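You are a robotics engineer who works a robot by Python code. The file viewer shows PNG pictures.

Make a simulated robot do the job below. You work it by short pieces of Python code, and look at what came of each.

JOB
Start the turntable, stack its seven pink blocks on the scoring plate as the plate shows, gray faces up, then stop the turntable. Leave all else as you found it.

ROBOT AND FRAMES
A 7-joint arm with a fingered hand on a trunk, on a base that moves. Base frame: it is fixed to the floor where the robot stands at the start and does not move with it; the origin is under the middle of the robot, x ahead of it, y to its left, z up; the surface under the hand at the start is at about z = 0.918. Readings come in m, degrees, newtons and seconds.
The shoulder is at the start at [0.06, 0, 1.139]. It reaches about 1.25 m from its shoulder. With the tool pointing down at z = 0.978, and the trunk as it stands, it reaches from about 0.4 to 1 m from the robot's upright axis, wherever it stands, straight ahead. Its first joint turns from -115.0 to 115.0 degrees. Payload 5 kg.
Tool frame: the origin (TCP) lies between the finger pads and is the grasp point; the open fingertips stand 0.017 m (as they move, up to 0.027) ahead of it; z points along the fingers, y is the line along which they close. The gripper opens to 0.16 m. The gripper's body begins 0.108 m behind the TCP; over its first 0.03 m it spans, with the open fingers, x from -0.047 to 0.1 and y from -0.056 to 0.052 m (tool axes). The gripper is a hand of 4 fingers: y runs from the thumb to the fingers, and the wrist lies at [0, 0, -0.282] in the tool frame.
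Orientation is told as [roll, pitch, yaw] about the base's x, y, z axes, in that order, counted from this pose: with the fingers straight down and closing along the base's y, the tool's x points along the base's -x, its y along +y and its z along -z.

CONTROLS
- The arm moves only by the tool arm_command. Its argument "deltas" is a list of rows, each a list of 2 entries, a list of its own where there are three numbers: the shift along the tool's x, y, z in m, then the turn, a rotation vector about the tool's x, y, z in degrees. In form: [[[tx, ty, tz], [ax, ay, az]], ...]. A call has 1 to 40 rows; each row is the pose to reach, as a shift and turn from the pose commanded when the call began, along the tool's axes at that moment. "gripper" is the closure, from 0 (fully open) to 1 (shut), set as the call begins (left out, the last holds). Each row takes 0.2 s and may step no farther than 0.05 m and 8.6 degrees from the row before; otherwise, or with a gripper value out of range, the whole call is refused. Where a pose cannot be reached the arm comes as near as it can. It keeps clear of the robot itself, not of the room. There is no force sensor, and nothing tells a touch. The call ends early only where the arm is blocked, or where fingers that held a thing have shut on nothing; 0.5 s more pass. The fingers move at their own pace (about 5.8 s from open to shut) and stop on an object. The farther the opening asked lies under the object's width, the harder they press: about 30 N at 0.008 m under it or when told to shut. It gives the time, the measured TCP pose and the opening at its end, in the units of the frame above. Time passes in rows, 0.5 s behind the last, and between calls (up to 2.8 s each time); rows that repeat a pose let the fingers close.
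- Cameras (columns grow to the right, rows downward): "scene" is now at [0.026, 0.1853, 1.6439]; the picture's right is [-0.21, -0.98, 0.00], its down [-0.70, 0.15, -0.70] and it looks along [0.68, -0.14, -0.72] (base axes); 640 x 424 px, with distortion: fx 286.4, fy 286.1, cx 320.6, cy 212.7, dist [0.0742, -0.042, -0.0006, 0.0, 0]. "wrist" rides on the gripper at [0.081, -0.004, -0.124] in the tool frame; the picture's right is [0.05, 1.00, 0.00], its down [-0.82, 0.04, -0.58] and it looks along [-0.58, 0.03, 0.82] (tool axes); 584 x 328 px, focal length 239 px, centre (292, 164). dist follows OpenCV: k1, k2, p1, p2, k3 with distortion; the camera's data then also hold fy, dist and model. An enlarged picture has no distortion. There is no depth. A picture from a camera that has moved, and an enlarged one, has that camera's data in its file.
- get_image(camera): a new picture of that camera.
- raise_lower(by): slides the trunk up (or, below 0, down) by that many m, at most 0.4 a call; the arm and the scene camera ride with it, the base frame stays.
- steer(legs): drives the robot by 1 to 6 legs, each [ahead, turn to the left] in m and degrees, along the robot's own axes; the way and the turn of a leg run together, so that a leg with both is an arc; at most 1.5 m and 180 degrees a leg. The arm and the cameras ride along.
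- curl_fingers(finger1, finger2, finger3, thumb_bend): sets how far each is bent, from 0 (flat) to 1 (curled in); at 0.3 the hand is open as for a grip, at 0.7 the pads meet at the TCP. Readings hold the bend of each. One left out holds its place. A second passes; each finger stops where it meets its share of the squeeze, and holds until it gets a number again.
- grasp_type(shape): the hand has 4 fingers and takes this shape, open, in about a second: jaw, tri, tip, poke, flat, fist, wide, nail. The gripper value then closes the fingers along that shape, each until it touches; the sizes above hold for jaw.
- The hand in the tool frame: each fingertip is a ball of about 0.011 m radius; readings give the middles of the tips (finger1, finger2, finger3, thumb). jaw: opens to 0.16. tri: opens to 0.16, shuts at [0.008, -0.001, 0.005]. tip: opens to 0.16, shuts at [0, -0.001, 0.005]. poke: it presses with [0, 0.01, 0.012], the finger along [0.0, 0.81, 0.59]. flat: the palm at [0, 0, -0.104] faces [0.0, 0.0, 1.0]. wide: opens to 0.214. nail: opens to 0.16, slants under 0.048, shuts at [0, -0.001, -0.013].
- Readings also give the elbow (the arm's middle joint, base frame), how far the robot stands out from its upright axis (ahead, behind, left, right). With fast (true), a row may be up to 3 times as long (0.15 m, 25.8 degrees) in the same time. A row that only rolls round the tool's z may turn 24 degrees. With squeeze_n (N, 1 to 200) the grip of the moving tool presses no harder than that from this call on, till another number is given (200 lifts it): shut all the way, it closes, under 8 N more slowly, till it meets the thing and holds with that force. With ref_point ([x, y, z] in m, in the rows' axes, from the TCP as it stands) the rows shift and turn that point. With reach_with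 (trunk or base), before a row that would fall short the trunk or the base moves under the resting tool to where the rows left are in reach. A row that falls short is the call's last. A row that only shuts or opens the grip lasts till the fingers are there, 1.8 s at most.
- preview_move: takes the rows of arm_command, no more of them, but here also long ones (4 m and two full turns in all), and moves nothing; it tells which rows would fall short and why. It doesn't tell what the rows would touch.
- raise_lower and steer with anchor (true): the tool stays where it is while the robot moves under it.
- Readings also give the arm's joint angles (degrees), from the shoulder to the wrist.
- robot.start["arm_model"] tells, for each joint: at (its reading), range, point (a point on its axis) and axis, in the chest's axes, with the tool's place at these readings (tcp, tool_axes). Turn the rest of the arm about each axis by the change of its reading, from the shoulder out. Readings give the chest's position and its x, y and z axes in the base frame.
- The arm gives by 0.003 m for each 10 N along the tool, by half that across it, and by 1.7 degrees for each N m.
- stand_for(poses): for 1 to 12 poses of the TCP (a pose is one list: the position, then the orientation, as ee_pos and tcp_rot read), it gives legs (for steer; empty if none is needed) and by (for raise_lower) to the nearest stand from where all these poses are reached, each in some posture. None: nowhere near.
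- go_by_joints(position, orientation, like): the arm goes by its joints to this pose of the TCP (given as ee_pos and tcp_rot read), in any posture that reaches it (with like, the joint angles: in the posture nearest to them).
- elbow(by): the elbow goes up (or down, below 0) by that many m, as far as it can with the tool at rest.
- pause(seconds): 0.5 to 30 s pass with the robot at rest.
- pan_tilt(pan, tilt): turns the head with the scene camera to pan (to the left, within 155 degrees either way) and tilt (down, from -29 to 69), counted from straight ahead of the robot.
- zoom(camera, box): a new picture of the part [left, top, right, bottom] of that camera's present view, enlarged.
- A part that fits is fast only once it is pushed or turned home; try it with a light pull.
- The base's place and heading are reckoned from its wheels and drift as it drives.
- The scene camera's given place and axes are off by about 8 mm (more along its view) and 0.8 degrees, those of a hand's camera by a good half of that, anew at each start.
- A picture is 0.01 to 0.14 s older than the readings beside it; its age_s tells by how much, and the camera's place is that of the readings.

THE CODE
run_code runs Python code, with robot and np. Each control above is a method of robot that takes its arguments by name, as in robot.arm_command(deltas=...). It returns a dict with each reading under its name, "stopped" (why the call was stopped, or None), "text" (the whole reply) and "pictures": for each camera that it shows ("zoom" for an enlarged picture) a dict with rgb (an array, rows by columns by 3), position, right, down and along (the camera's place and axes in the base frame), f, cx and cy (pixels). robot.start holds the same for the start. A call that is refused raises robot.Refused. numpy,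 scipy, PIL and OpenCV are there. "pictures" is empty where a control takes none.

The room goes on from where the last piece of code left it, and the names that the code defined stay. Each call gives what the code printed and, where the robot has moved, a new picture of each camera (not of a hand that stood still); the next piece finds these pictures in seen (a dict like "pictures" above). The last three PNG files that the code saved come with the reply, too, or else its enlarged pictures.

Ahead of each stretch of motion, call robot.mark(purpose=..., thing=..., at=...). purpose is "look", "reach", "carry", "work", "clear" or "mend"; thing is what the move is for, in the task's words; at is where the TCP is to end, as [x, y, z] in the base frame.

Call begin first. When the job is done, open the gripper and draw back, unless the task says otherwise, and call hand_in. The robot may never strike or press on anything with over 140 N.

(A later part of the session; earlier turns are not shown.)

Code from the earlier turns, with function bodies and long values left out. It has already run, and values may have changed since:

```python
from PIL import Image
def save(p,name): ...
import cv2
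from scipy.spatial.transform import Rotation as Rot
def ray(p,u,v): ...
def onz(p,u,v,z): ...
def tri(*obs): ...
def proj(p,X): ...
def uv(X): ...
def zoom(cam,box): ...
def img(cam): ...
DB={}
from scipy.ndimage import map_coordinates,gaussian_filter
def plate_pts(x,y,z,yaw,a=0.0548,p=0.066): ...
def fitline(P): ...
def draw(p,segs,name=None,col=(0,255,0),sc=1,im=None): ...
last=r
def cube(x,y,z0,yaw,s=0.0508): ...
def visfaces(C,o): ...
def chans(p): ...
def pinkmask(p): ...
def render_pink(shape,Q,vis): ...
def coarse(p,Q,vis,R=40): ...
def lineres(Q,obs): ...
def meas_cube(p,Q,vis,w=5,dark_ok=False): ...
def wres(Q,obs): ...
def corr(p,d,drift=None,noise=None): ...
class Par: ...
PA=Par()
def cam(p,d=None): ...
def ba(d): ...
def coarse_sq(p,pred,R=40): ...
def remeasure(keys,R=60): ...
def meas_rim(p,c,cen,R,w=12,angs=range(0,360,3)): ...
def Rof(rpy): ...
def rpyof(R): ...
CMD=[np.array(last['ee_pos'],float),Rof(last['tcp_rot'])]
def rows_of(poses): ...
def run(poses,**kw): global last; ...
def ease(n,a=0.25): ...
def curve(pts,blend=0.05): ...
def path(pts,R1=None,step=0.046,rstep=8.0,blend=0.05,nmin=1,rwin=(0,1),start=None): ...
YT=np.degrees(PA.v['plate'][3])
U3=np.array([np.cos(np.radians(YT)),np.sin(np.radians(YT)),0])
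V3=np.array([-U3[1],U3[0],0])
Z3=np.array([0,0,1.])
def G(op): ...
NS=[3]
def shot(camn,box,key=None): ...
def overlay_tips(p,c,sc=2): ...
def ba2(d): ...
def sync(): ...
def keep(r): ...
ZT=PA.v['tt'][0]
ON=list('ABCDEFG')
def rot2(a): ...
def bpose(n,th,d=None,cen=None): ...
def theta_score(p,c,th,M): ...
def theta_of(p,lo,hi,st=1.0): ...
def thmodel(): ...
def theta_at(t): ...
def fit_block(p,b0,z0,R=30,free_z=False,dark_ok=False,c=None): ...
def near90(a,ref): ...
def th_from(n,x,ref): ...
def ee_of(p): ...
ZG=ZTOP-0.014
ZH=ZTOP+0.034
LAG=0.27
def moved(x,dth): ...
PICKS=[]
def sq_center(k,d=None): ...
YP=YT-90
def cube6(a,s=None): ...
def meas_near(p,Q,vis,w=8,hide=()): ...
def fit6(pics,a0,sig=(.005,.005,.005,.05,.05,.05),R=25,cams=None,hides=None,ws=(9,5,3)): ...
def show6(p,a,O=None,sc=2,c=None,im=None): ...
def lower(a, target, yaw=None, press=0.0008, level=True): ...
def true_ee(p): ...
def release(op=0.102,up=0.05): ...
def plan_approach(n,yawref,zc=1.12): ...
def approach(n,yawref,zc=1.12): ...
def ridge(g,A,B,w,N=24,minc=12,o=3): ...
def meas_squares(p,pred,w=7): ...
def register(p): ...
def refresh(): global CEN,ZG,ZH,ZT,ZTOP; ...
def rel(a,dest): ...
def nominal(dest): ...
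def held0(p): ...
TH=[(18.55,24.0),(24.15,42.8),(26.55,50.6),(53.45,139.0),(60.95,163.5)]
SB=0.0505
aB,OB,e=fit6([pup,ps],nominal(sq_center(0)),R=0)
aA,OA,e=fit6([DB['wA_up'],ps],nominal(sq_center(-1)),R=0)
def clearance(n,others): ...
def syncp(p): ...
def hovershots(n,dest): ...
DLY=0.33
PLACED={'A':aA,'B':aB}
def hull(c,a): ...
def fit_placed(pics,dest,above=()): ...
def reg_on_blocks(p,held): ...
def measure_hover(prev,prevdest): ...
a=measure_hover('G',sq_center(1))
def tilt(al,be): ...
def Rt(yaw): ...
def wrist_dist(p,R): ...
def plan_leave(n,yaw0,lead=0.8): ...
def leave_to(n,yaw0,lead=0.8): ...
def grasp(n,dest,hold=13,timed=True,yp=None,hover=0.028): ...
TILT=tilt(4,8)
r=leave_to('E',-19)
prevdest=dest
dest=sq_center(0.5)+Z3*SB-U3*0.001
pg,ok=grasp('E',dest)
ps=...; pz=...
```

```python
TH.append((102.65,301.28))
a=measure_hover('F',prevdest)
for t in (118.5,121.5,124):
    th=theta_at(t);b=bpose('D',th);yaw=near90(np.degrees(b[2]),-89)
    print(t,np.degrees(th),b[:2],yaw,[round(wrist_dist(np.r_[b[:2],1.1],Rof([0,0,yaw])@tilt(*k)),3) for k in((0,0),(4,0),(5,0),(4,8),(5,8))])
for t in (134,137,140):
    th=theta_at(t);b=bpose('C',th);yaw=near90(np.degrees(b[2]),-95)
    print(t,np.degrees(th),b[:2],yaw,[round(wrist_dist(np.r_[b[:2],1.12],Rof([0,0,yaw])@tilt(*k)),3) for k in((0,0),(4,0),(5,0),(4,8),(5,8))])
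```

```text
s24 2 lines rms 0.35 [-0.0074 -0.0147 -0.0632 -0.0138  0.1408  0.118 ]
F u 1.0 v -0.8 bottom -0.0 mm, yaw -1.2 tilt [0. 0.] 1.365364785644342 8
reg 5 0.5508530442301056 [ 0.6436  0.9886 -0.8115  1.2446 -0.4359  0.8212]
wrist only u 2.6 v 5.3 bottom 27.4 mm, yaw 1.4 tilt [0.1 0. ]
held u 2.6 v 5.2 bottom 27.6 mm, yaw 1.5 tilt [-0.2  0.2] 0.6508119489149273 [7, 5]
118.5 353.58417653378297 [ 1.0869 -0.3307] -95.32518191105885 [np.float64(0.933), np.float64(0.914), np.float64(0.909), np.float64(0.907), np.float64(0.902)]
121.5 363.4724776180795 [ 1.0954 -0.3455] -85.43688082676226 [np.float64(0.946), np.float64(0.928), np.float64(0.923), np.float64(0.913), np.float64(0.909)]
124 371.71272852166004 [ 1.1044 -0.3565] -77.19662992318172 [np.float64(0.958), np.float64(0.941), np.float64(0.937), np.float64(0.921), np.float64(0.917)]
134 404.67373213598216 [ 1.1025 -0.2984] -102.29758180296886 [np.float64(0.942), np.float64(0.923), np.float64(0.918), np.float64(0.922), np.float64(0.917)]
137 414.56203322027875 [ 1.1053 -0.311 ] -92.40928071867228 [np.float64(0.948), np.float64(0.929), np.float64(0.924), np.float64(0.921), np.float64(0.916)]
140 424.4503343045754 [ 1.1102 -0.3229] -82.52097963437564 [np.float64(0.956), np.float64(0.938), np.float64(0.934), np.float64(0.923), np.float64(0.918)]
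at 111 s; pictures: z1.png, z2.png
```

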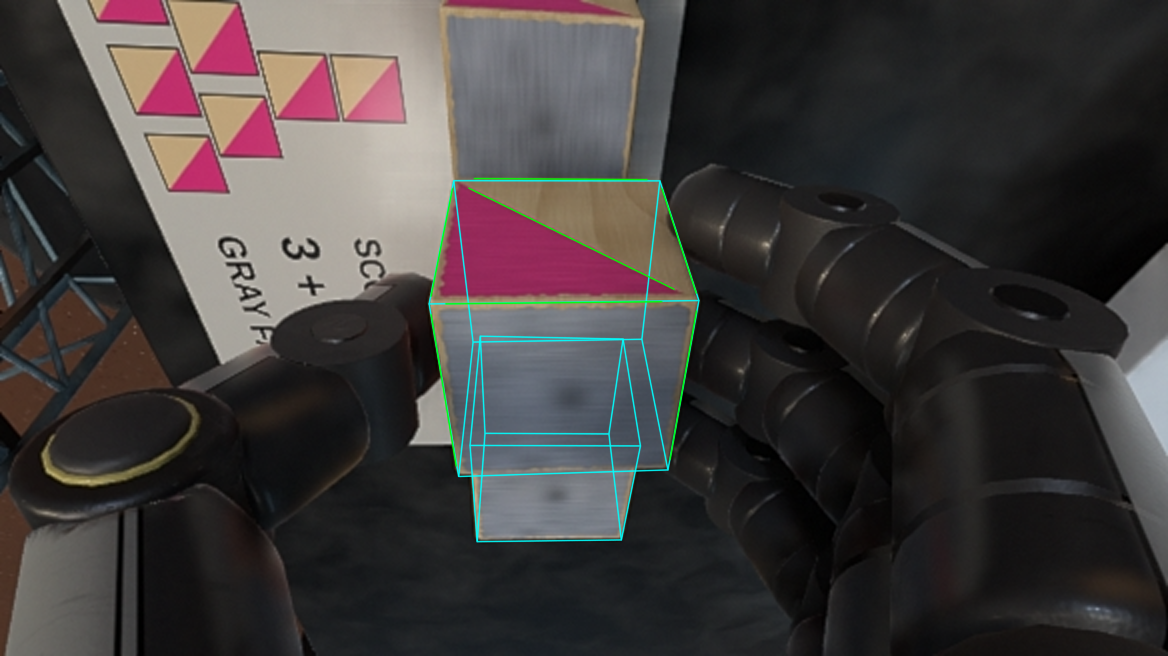

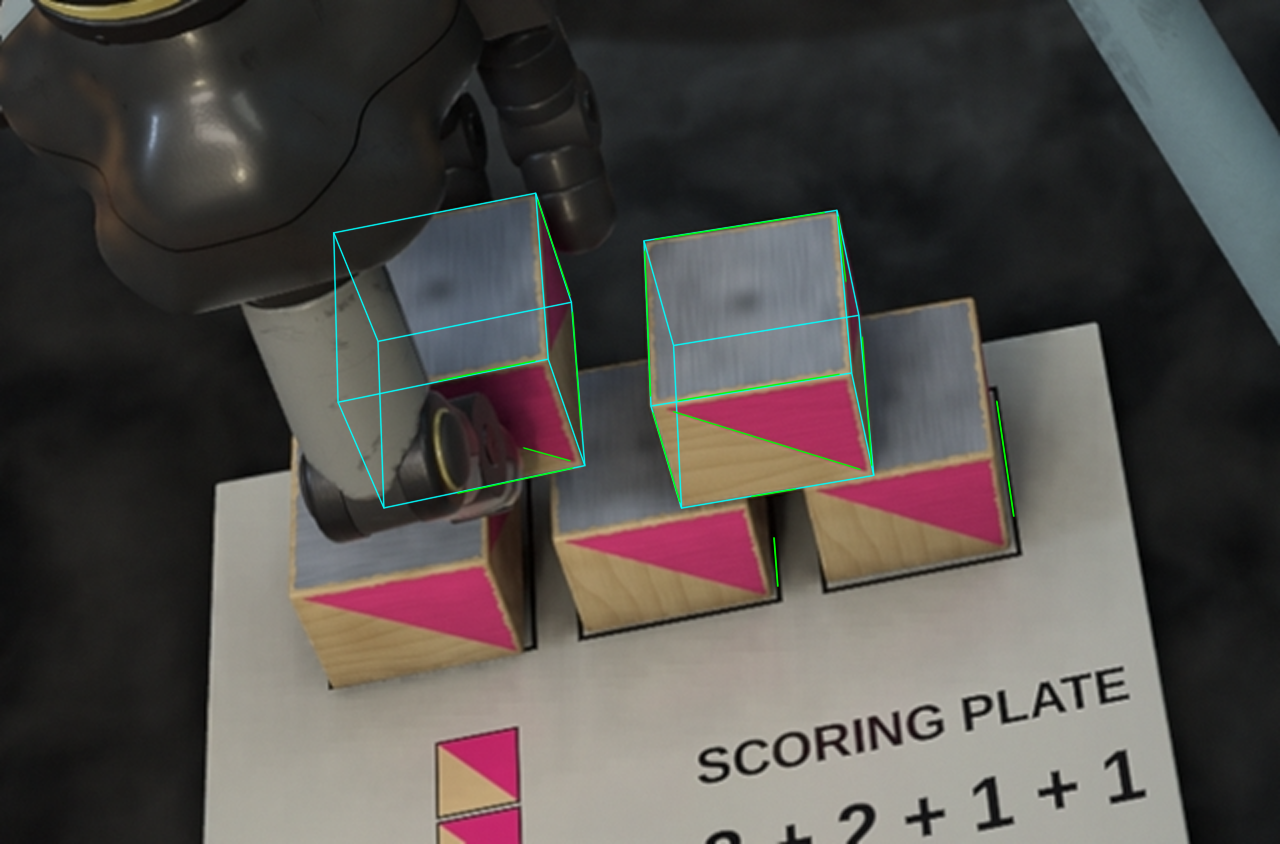

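```python
dest=sq_center(0.5)+Z3*SB+V3*0.003+U3*0.0005
CMD[0]=true_ee(pz)[0]
r=lower(a,dest,press=0.0006);assert not r['stopped']
TILT=tilt(4,5)
r=leave_to('D',271);assert not r['stopped']
prevdest=dest;dest=sq_center(0)+Z3*SB*2+V3*0.001
pg,ok=grasp('D',dest)
save(pg,'z1.png')
if ok: pz,ps=hovershots('D',dest);save(pz,'z2.png');save(ps,'z3.png')
```

```text
t 109.60->112.50 rows 5 stopped None pos [0.7629, 0.0072, 1.01] rot [3.9, -7.4, -118.0] err mm [-0.3 -4.3  2.1] deg [0.25 0.01 0.37] gap 0.045
  tips [[0.0299, 0.0291, 0.0062], [0.0011, 0.0303, 0.0062], [-0.0298, 0.0279, 0.0061], [-0.0003, -0.0386, 0.0041]]
  q [-37.3, 32.6, 0.2, 117.5, -15.5, 32.6, 52.2]
meet D at t 119.14999999999999 [ 1.0885 -0.334   1.0838] yaw -93.18271667612794 wrist distance [np.float64(0.909074123814583), np.float64(0.9221642671178876)]
t 112.50->117.90 rows 16 stopped None pos [1.0892, -0.3357, 1.087] rot [4.0, -4.8, -93.4] err mm [ 0.7 -1.7  3.2] deg [ 0.17 -0.02 -0.04] gap 0.0998
  tips [[0.03, 0.0599, 0.007], [-0.0002, 0.06, 0.0069], [-0.0296, 0.0594, 0.0073], [0.0003, -0.0629, 0.0045]]
  q [-7.2, 60.5, 8.0, 48.9, -11.7, 66.2, -8.1]
theta pred 352.76 meas 353.39 dev [-0.0004 -0.0002 -0.016 ] edges 8 rms 1.38 ahead 1.05 s
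max wrist distance 0.9176748144217934
t 117.90->125.00 rows 30 stopped None pos [0.7475, -0.0194, 1.0857] rot [3.8, -4.8, -116.5] err mm [-0.7 -0.9 -3.5] deg [0.24 0.09 0.28] gap 0.045
  tips [[0.0306, 0.0306, 0.0055], [0.0001, 0.031, 0.0054], [-0.0303, 0.0257, 0.0047], [-0.0004, -0.0378, 0.0037]]
  q [-31.1, 23.2, 3.2, 120.3, -12.4, 36.7, 44.0]
call began at 118.5 expected 118.80340021316026 off [ 0.0002 -0.0026] 1.1252728504624372
at 126 s; pictures: scene, wrist, z1.png, z2.png, z3.png
```

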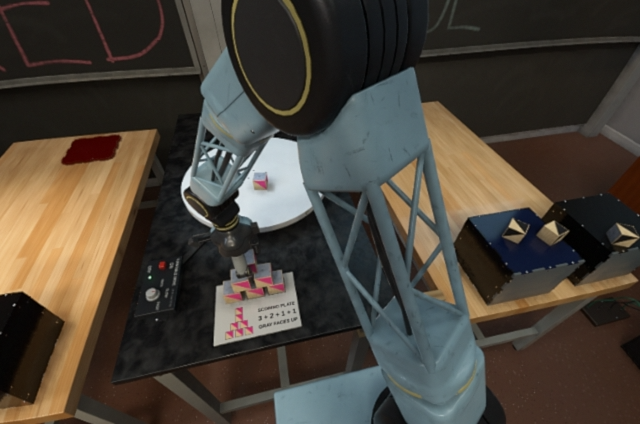

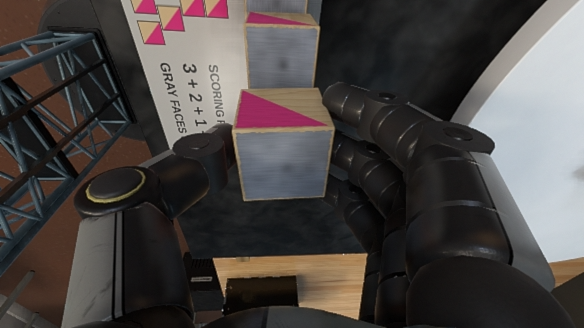

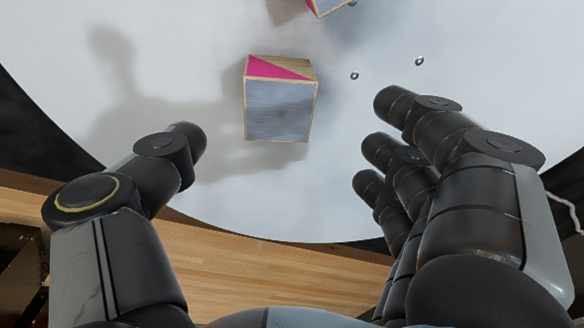

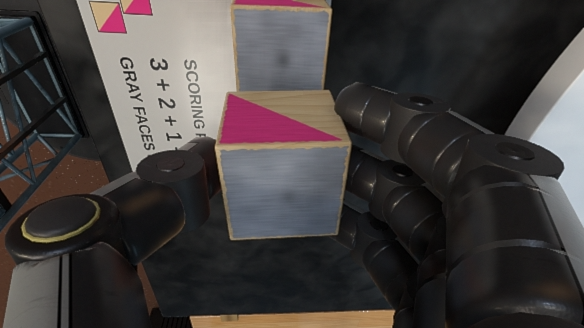

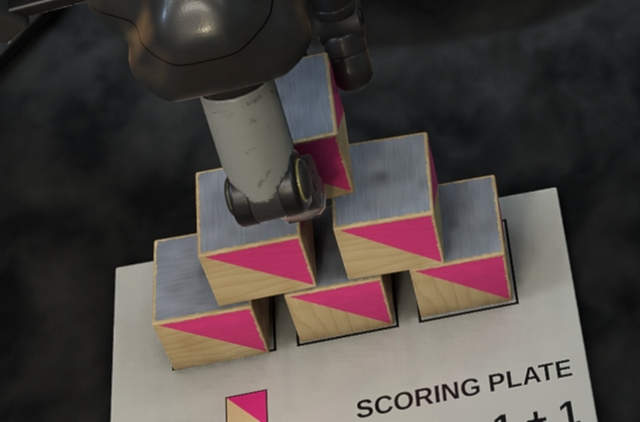

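```python
a=measure_hover('E',prevdest)
b,_,e=fit_placed([ps],sq_center(-0.5)+Z3*SB,[a]);print('F',rel(b,sq_center(-0.5)+Z3*SB),e);PLACED['F']=b
```

```text
s27 2 lines rms 0.37 [-0.0205 -0.0408 -0.0438 -0.1149  0.1478  0.0585]
E u 0.5 v -2.0 bottom 0.0 mm, yaw 1.2 tilt [-0.  0.] 0.8524192113828992 7
reg 2 0.42906645002133326 [ 0.3454 -0.1651 -0.9362  0.0467 -0.1965  0.1967]
wrist only u 0.6 v 1.3 bottom 30.1 mm, yaw 2.7 tilt [-0.4  0.7]
held u 0.6 v 1.8 bottom 30.6 mm, yaw 2.9 tilt [-0.2  0.3] 1.2605270558311736 [8, 3]
F u 1.2 v -0.8 bottom -0.0 mm, yaw -1.3 tilt [0. 0.] 1.368319135259349
at 126 s; pictures: z1.png, z2.png
```

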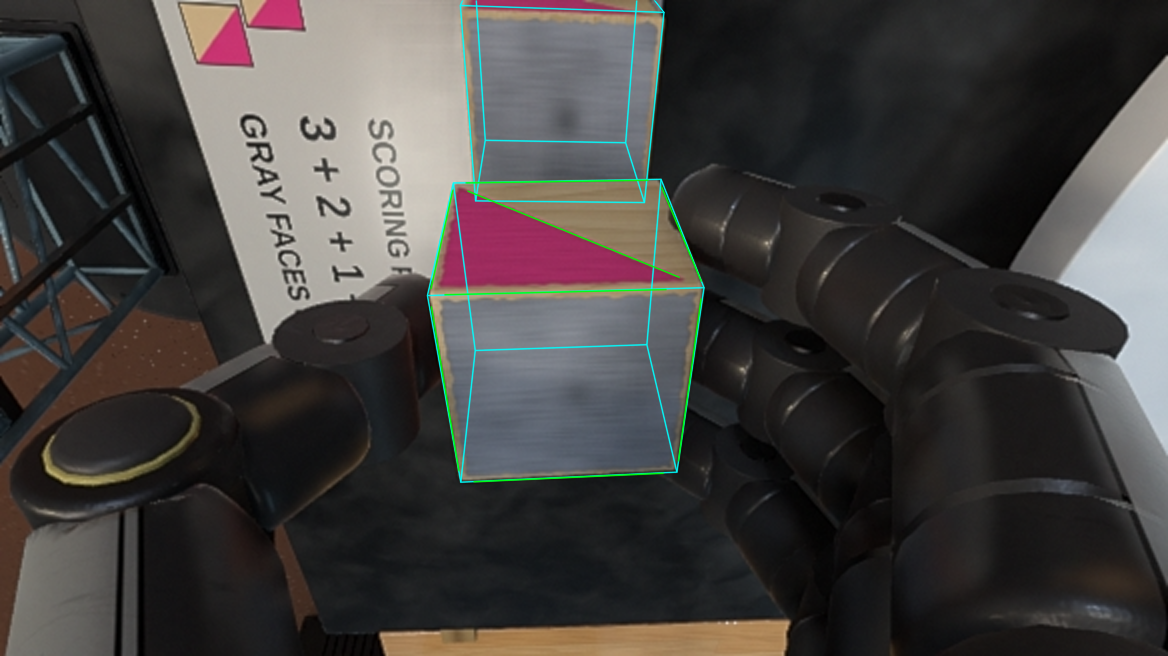

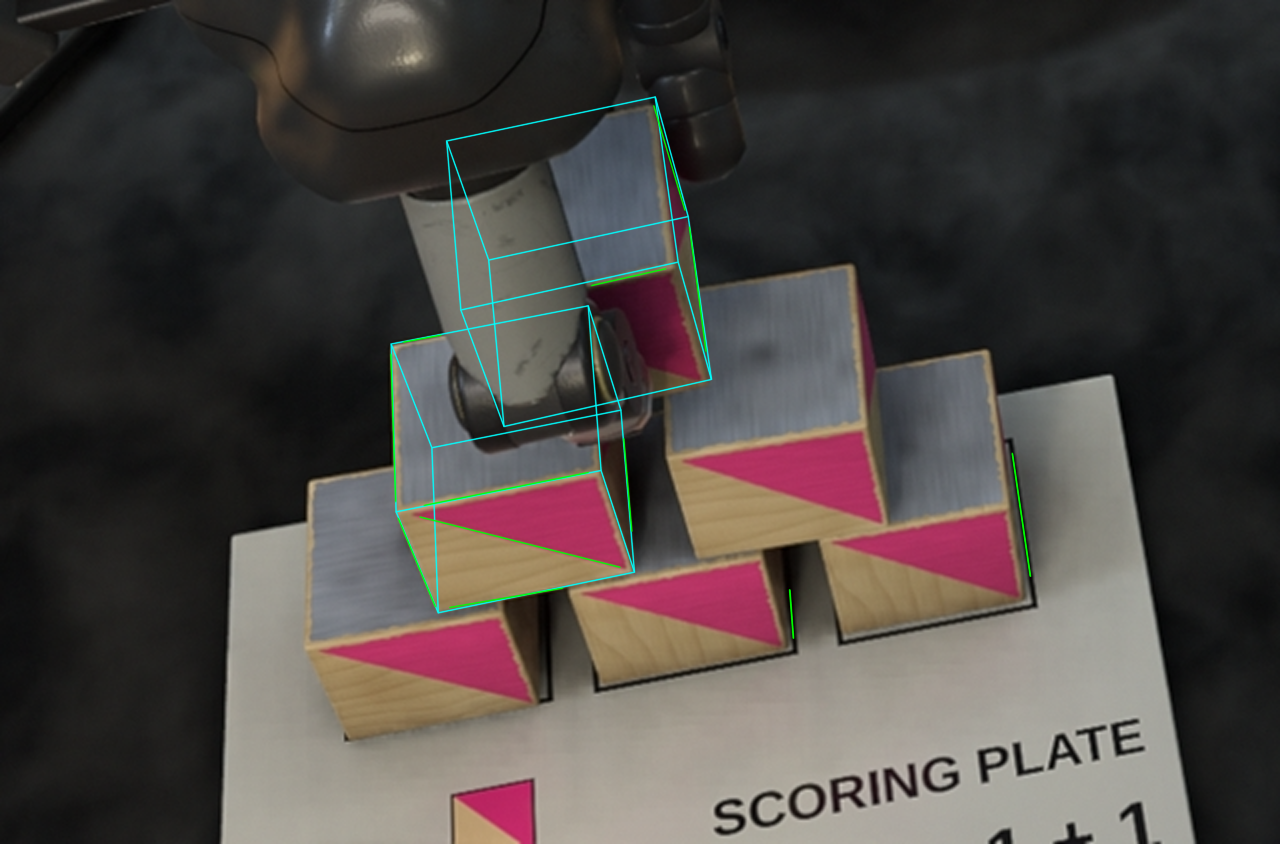

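```python
dest=sq_center(0)+Z3*SB*2+V3*0.0004+U3*0.0005
CMD[0]=true_ee(pz)[0]
r=lower(a,dest,press=0.0003);assert not r['stopped']
TILT=tilt(4.5,2)
r=leave_to('C',213);assert not r['stopped']
prevdest=dest;dest=sq_center(0)+Z3*SB*3
pg,ok=grasp('C',dest)
save(pg,'z1.png')
if ok: pz,ps=hovershots('C',dest);save(pz,'z2.png');save(ps,'z3.png')
```

```text
t 125.00->127.70 rows 5 stopped None pos [0.7468, -0.0224, 1.0581] rot [4.0, -4.7, -119.6] err mm [ 1.2 -0.3  2.1] deg [-0.    0.14  0.13] gap 0.0445
  tips [[0.0306, 0.0289, 0.0059], [0.0001, 0.031, 0.0054], [-0.0303, 0.0257, 0.0047], [-0.0004, -0.0378, 0.0037]]
  q [-32.2, 25.7, 1.7, 121.1, -12.9, 33.4, 47.5]
meet C at t 134.15 [ 1.1026 -0.2991  1.0838] yaw -101.80316674875405 wrist distance [np.float64(0.915239389532029), np.float64(0.9233458075767005)]
t 127.70->132.80 rows 15 stopped None pos [1.1039, -0.3019, 1.0852] rot [4.5, -2.0, -101.8] err mm [ 1.3 -2.8  1.4] deg [-0.01 -0.01  0.08] gap 0.1004
  tips [[0.0303, 0.06, 0.006], [-0.0003, 0.0603, 0.0075], [-0.0299, 0.0613, 0.0068], [-0.0001, -0.0628, 0.0039]]
  q [-9.1, 62.1, 8.0, 45.8, -9.8, 68.1, 1.3]
theta pred 401.87 meas 403.37 dev [ 0.0008  0.0001 -0.0421] edges 7 rms 1.14 ahead 0.94 s
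max wrist distance 0.9230119535226401
t 132.80->139.90 rows 30 stopped None pos [0.7483, -0.0182, 1.1386] rot [4.6, -2.2, -116.5] err mm [ 0.8  1.4 -1.2] deg [-0.24 -0.01  0.21] gap 0.0451
  tips [[0.0298, 0.0292, 0.0056], [-0.0004, 0.0307, 0.0058], [-0.03, 0.0297, 0.0059], [-0.0004, -0.0381, 0.0045]]
  q [-25.5, 17.9, 8.8, 119.8, -10.9, 40.5, 42.1]
call began at 133.4 expected 133.96571296411645 off [ 0.0006 -0.0012] 2.102497552521058
at 141 s; pictures: scene, wrist, z1.png, z2.png, z3.png
```

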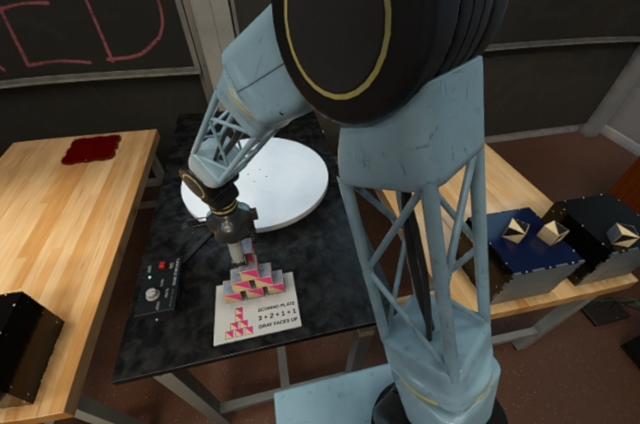

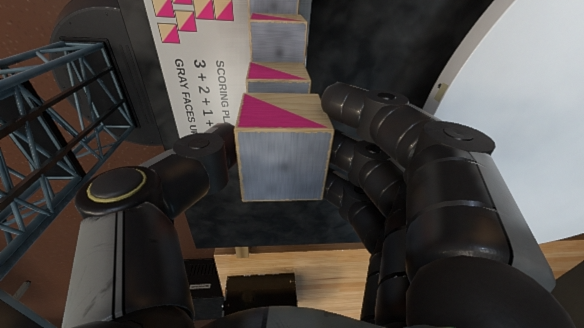

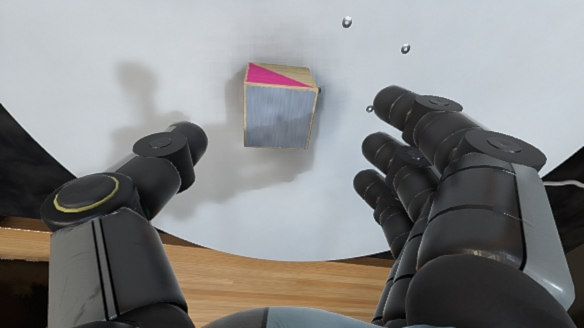

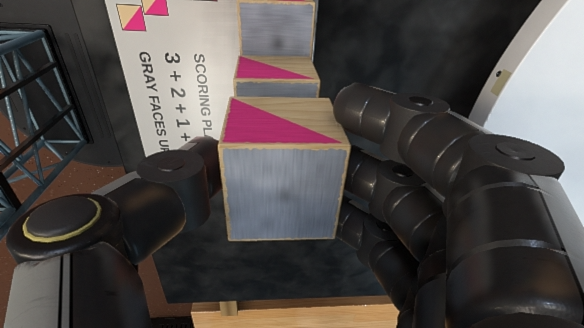

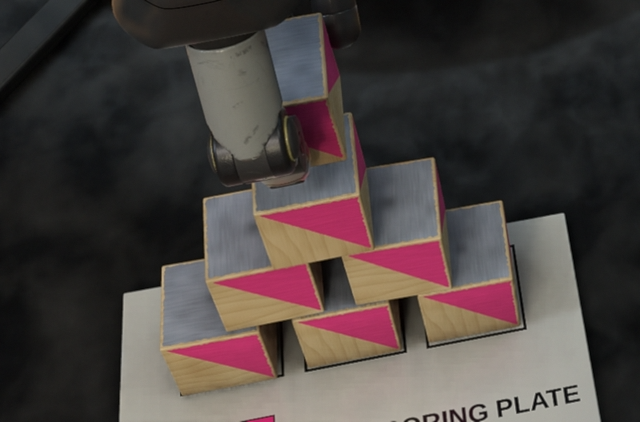

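```python
a=measure_hover('D',prevdest)
```

```text
s30 2 lines rms 0.69 [-0.0206 -0.041  -0.0743 -0.0986  0.2024  0.1184]
D u -0.2 v 0.4 bottom 0.0 mm, yaw 0.9 tilt [-0.  0.] 0.5615198009340372 7
reg 2 0.9471203753991648 [ 0.8375 -0.3996 -1.3477 -0.0927 -0.5536  0.1539]
wrist only u -0.2 v 1.6 bottom 28.8 mm, yaw 0.8 tilt [-0.9  0. ]
held u -0.1 v 2.0 bottom 29.5 mm, yaw 1.0 tilt [-1.2 -0.1] 1.3710715682869414 [8, 5]
at 141 s; pictures: z1.png, z2.png
```

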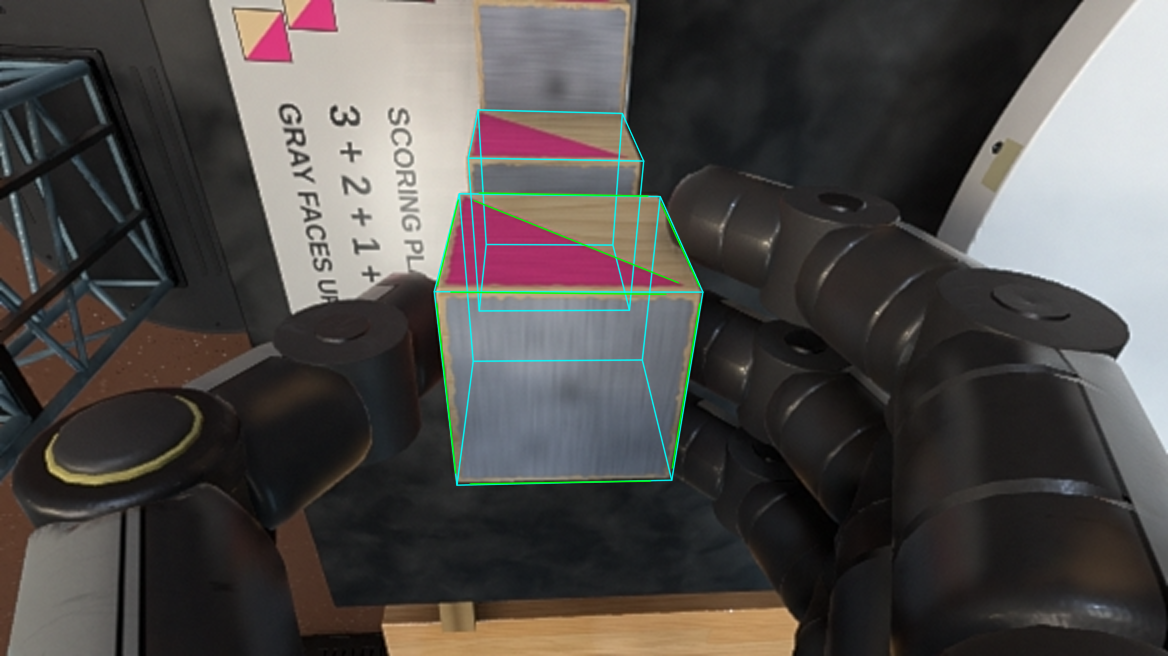

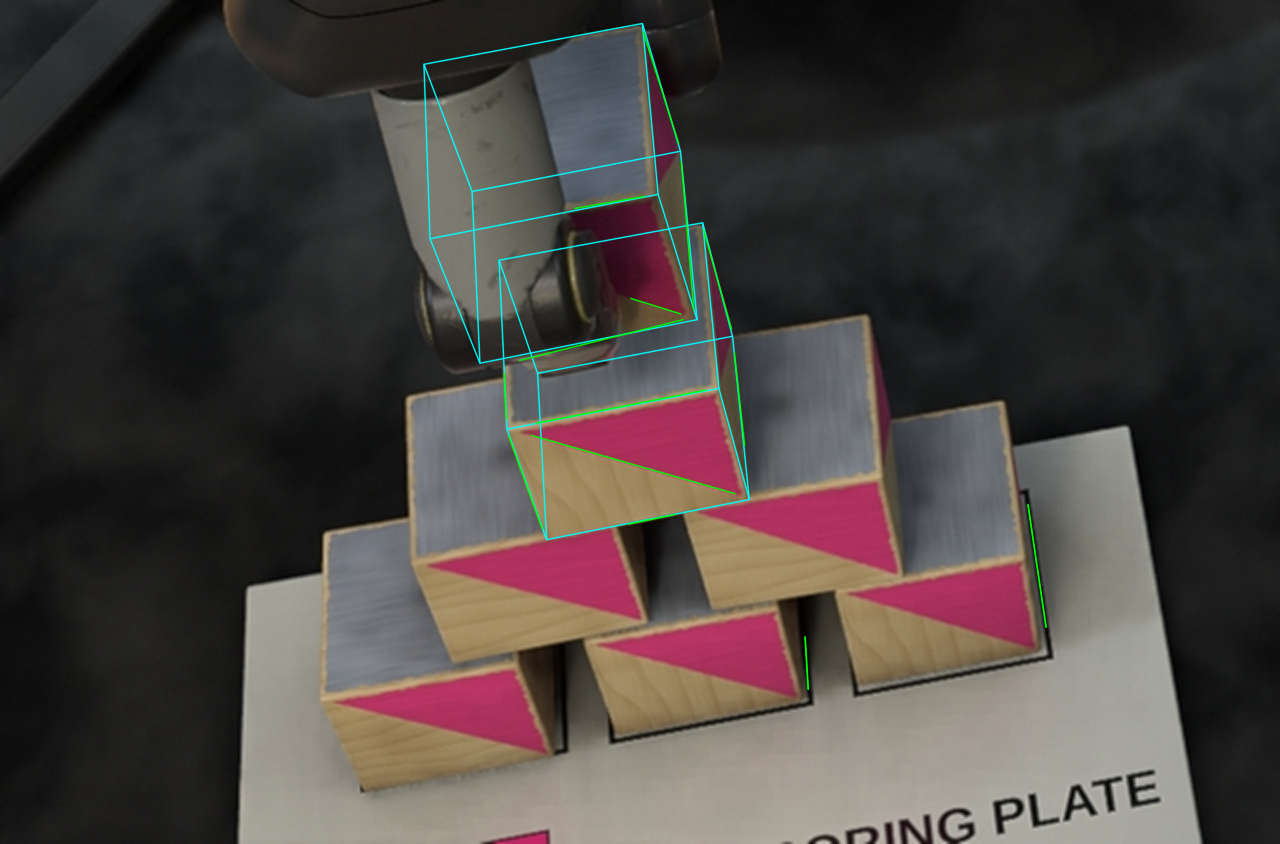

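```python
dest=sq_center(0)+Z3*SB*3+V3*0.0005
CMD[0]=true_ee(pz)[0]
r=lower(a,dest,press=0.0002);assert not r['stopped']
p0=CMD[0].copy();R=CMD[1].copy()
robot.mark(purpose='clear',thing='pink block',at=(p0+Z3*0.06).tolist())
r=run([(p0,R)]+[(p0+Z3*0.06*s_,R) for s_ in (.1,.4,.8,1)],gripper=G(0.085));NS[0]+=1
SW=PA.v['psw'].copy();SWON=SW-V3*0.0205
h=np.r_[SWON[:2],1.0]+V3*0.003;p0=CMD[0].copy();d=(h-p0)*[1,1,0];d/=np.linalg.norm(d)
P=path([p0+d*0.17+Z3*0.003,h+Z3*0.06-d*0.02,h],Rof([0,0,YT]),blend=0.07,rwin=(0.05,0.97))
robot.mark(purpose='reach',thing='turntable switch',at=np.r_[SWON[:2],0.963].tolist())
r=run(P,gripper=G(0.034));NS[0]+=1
pw=shot('wrist',[180,45,420,205],'wsw2');ps=shot('scene',[200,225,320,305]);save(pw,'z1.png');save(ps,'z2.png')
c=cam(pw);print(proj(c,[SWON,PA.v['pled'],PA.v['pon']]))
```

```text
t 139.90->142.90 rows 5 stopped None pos [0.748, -0.0211, 1.1103] rot [4.0, -1.1, -117.6] err mm [ 1.4 -1.7  2.4] deg [-0.21 -0.05  0.12] gap 0.0457
  tips [[0.0298, 0.0292, 0.0056], [-0.0004, 0.0307, 0.0058], [-0.03, 0.0297, 0.0059], [-0.0004, -0.0381, 0.0045]]
  q [-24.8, 20.3, 8.5, 121.0, -10.2, 36.7, 42.0]
t 142.90->145.70 rows 5 stopped None pos [0.745, -0.0199, 1.1702] rot [4.1, -1.0, -117.7] err mm [-1.6 -0.5  2.3] deg [-0.17 -0.19  0.02] gap 0.0853
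  tips [[0.03, 0.0533, 0.0067], [-0.0006, 0.0534, 0.0073], [-0.0304, 0.053, 0.0061], [0.0001, -0.0562, 0.0043]]
  q [-23.9, 15.2, 9.4, 118.9, -8.0, 43.7, 39.9]
t 145.70->149.60 rows 16 stopped None pos [1.0073, 0.1812, 1.0008] rot [-0.4, 0.1, -26.6] err mm [0.1 0.9 0.8] deg [-0.31  0.27  0.02] gap 0.0344
  tips [[0.0299, 0.028, 0.0065], [-0.0004, 0.0281, 0.0058], [-0.0306, 0.0275, 0.0064], [0.0002, -0.0296, 0.0041]]
  q [-28.7, 59.4, 27.4, 68.1, -27.7, 59.0, -31.0]
[[249.3389 156.0398]
 [356.6698  55.7564]
 [190.2583 134.9464]]
at 151 s; pictures: scene, wrist, z1.png, z2.png
```

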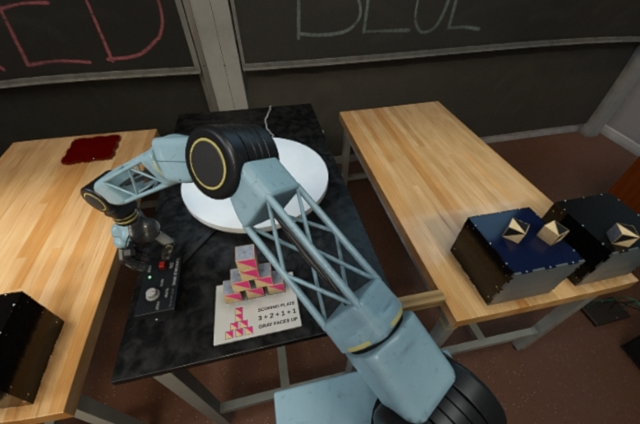

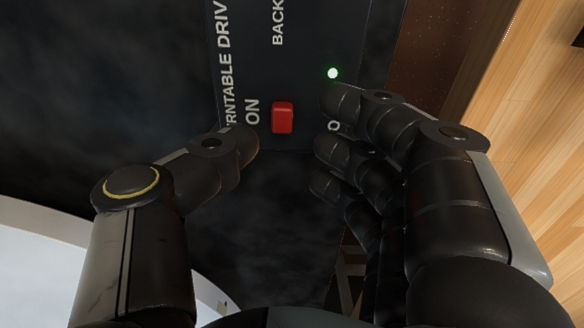

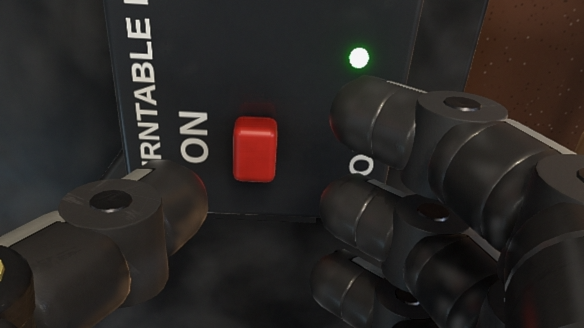

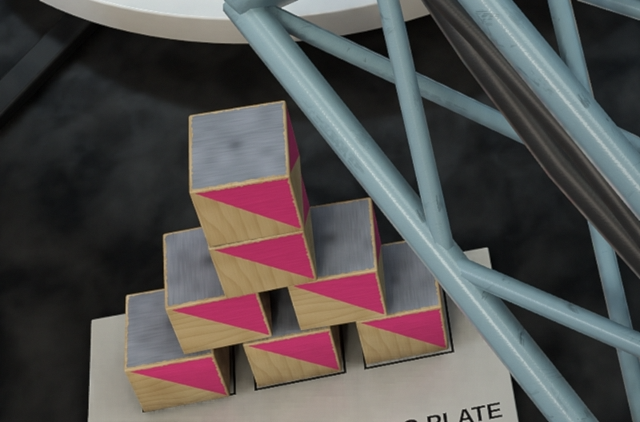

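```python
print(ee_of(pw)[0],CMD[0]);CMD[0]=(ee_of(pw)[0]*2+np.array(last['ee_pos']))/3
a_=np.r_[SWON[:2],0.9625]+V3*0.004;b_=np.r_[SW[:2],0.9625]+V3*0.012
P=path([a_,b_],Rof([0,0,YT]),step=0.009,blend=0.005)
robot.mark(purpose='work',thing='turntable switch',at=b_.tolist())
r=run(P);NS[0]+=1
pw=shot('wrist',[180,45,420,205]);save(pw,'z1.png');ps=shot('scene',[110,245,215,315]);save(ps,'z2.png')
print(proj(cam(pw),[SW,PA.v['pled'],PA.v['pon']]),proj(cam(ps),[SW]))
```

```text
[1.0094 0.1818 0.9993] [1.0072 0.1803 1.    ]
t 149.60->153.30 rows 9 stopped None pos [1.0177, 0.2048, 0.9646] rot [-0.4, 0.1, -26.6] err mm [-2.7 -1.8  2.1] deg [-0.31  0.27  0.02] gap 0.0351
  tips [[0.0299, 0.028, 0.0065], [-0.0004, 0.0281, 0.0058], [-0.0306, 0.0275, 0.0064], [0.0002, -0.0296, 0.0041]]
  q [-31.3, 63.6, 26.5, 63.9, -28.0, 58.6, -30.4]
[[232.2962 208.9772]
 [290.6101  89.8823]
 [103.4059 178.4348]] [[274.6647 120.9847]]
at 153 s; pictures: scene, wrist, z1.png, z2.png
```

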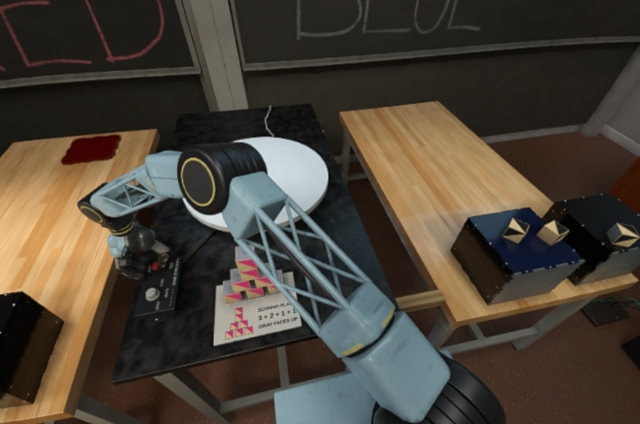

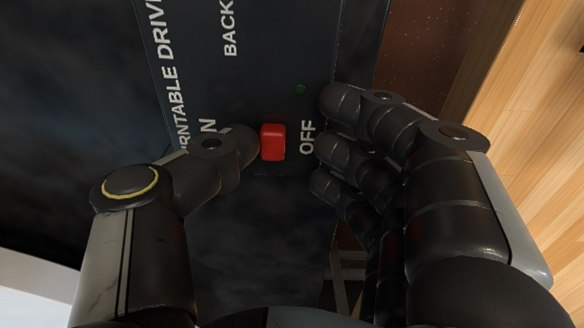

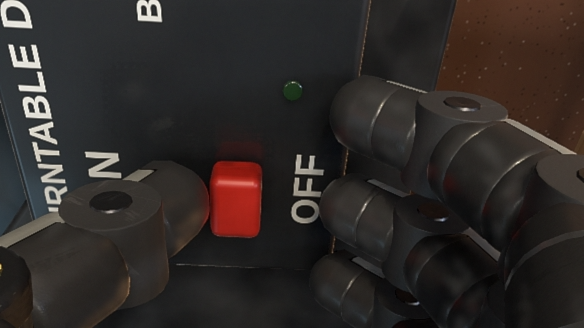

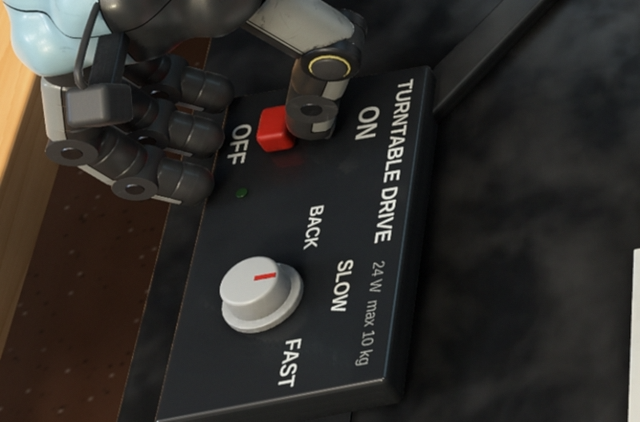

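```python
here=CMD[0].copy();e_=here+Z3*0.19-U3*0.04-V3*0.01
robot.mark(purpose='clear',thing='turntable switch',at=e_.tolist())
r=run(path([here-V3*0.006+Z3*0.012,e_],blend=0.02),gripper=0.0);NS[0]+=1
t1=shot('scene',[170,128,340,241]);w1=shot('wrist',None)
ps=shot('scene',[200,225,320,305],'sEnd');pb=shot('scene',[110,245,215,315])
print(robot.pause(seconds=1.0)['t'])
t2=shot('scene',[170,128,340,241]);w2=shot('wrist',None)
for u_,v_ in ((t1,t2),(w1,w2)): print('max change',np.abs(gaussian_filter(u_['rgb'].astype(float).mean(2)-v_['rgb'].astype(float).mean(2),1)).max())
spots={'C':(0,3),'D':(0,2),'E':(.5,1),'F':(-.5,1),'G':(1,0),'B':(0,0),'A':(-1,0)};up=[]
for n,(k,l) in spots.items():
    d_=sq_center(k)+Z3*SB*l;b,O,e=fit_placed([ps],d_,up);up.append(b);print(n,'level',l,rel(b,d_),len(O[0]))
Image.fromarray(np.vstack([np.hstack([t1['rgb'],t2['rgb']]),np.hstack([ps['rgb'],pb['rgb']])])).save('z1.png')
```

```text
t 153.30->154.90 rows 6 stopped None pos [0.9794, 0.2133, 1.1532] rot [0.1, -0.2, -26.5] err mm [-0.8 -2.3  0.7] deg [ 0.   -0.22  0.12] gap 0.118
  tips [[0.0296, 0.0725, 0.0073], [-0.0002, 0.0733, 0.0075], [-0.0298, 0.0731, 0.0069], [0.0, -0.0747, 0.0039]]
  q [-29.4, 49.0, 30.7, 68.7, -24.7, 68.3, -29.6]
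156.4
max change 35.825023718137444
max change 189.66374348703386
C level 3 u 1.3 v 0.1 bottom 0.0 mm, yaw -0.6 tilt [-0.1  0. ] 7
D level 2 u 0.5 v 1.0 bottom 0.0 mm, yaw 0.5 tilt [0. 0.] 5
E level 1 u 1.2 v 1.3 bottom -0.0 mm, yaw 1.1 tilt [-0.  0.] 7
F level 1 u 1.4 v -0.0 bottom -0.0 mm, yaw -0.5 tilt [ 0.1 -0. ] 7
G level 0 u -2.9 v 1.1 bottom 0.0 mm, yaw -0.1 tilt [0. 0.] 7
B level 0 u -0.9 v 0.0 bottom 0.0 mm, yaw -0.1 tilt [-0.  0.] 5
A level 0 u 0.3 v 0.9 bottom 0.0 mm, yaw -0.2 tilt [0. 0.] 5
at 156 s; pictures: scene, wrist, z1.png
```

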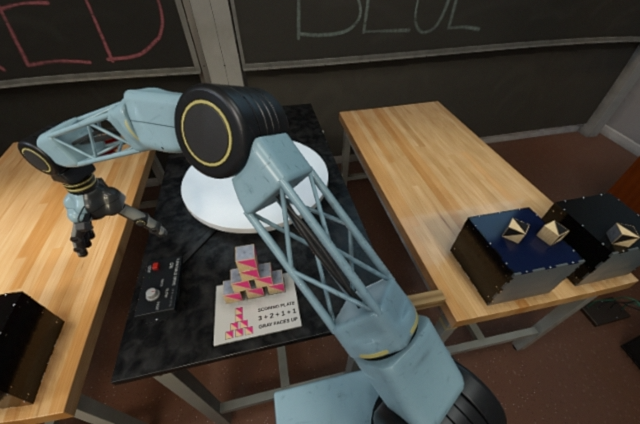

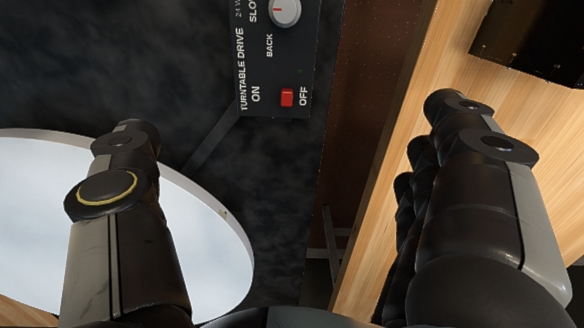

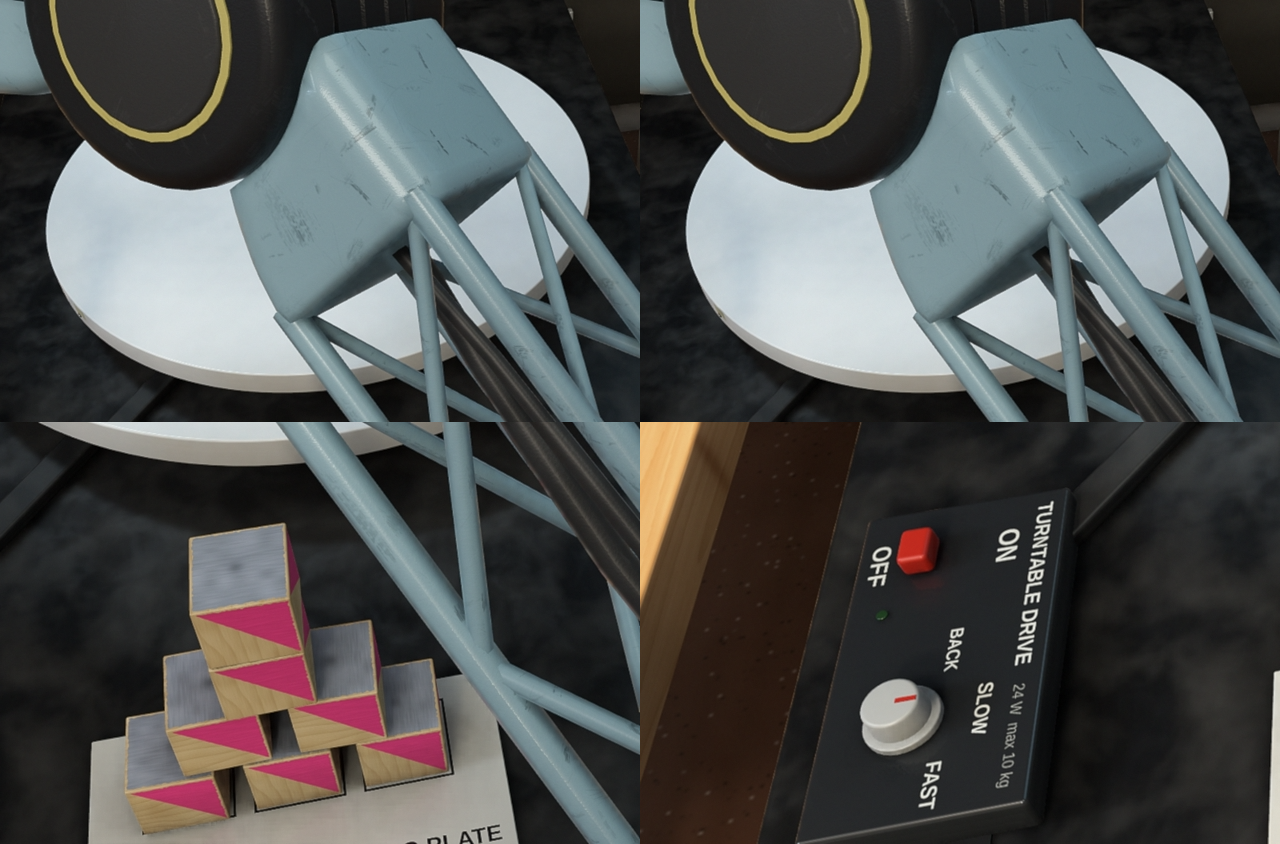

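```python
print(last['t'],[np.abs(u_['rgb'][300:330,70:95].astype(float)-t1['rgb'][300:330,70:95]).mean() for u_ in (t2,)])
cr=lambda p,b:cv2.resize(p['rgb'][b[1]:b[3],b[0]:b[2]],(320,320),interpolation=cv2.INTER_CUBIC)
Image.fromarray(np.hstack([cr(t1,(55,290,115,350)),cr(t2,(55,290,115,350)),cr(w1,(195,185,255,245)),cr(w2,(195,185,255,245))])).save('z1.png')
```

```text
154.9 [np.float64(3.383111111111111)]
at 156 s; pictures: z1.png
```

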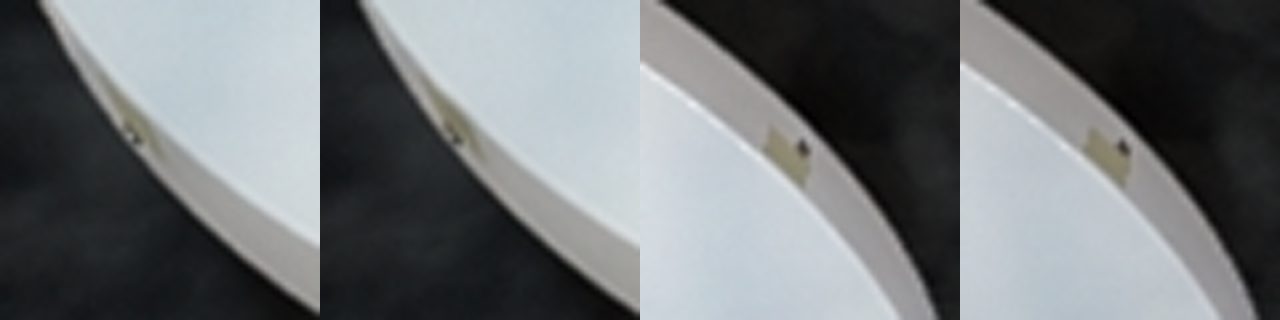

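Request:
hand_in()

```text
Handed in.
```

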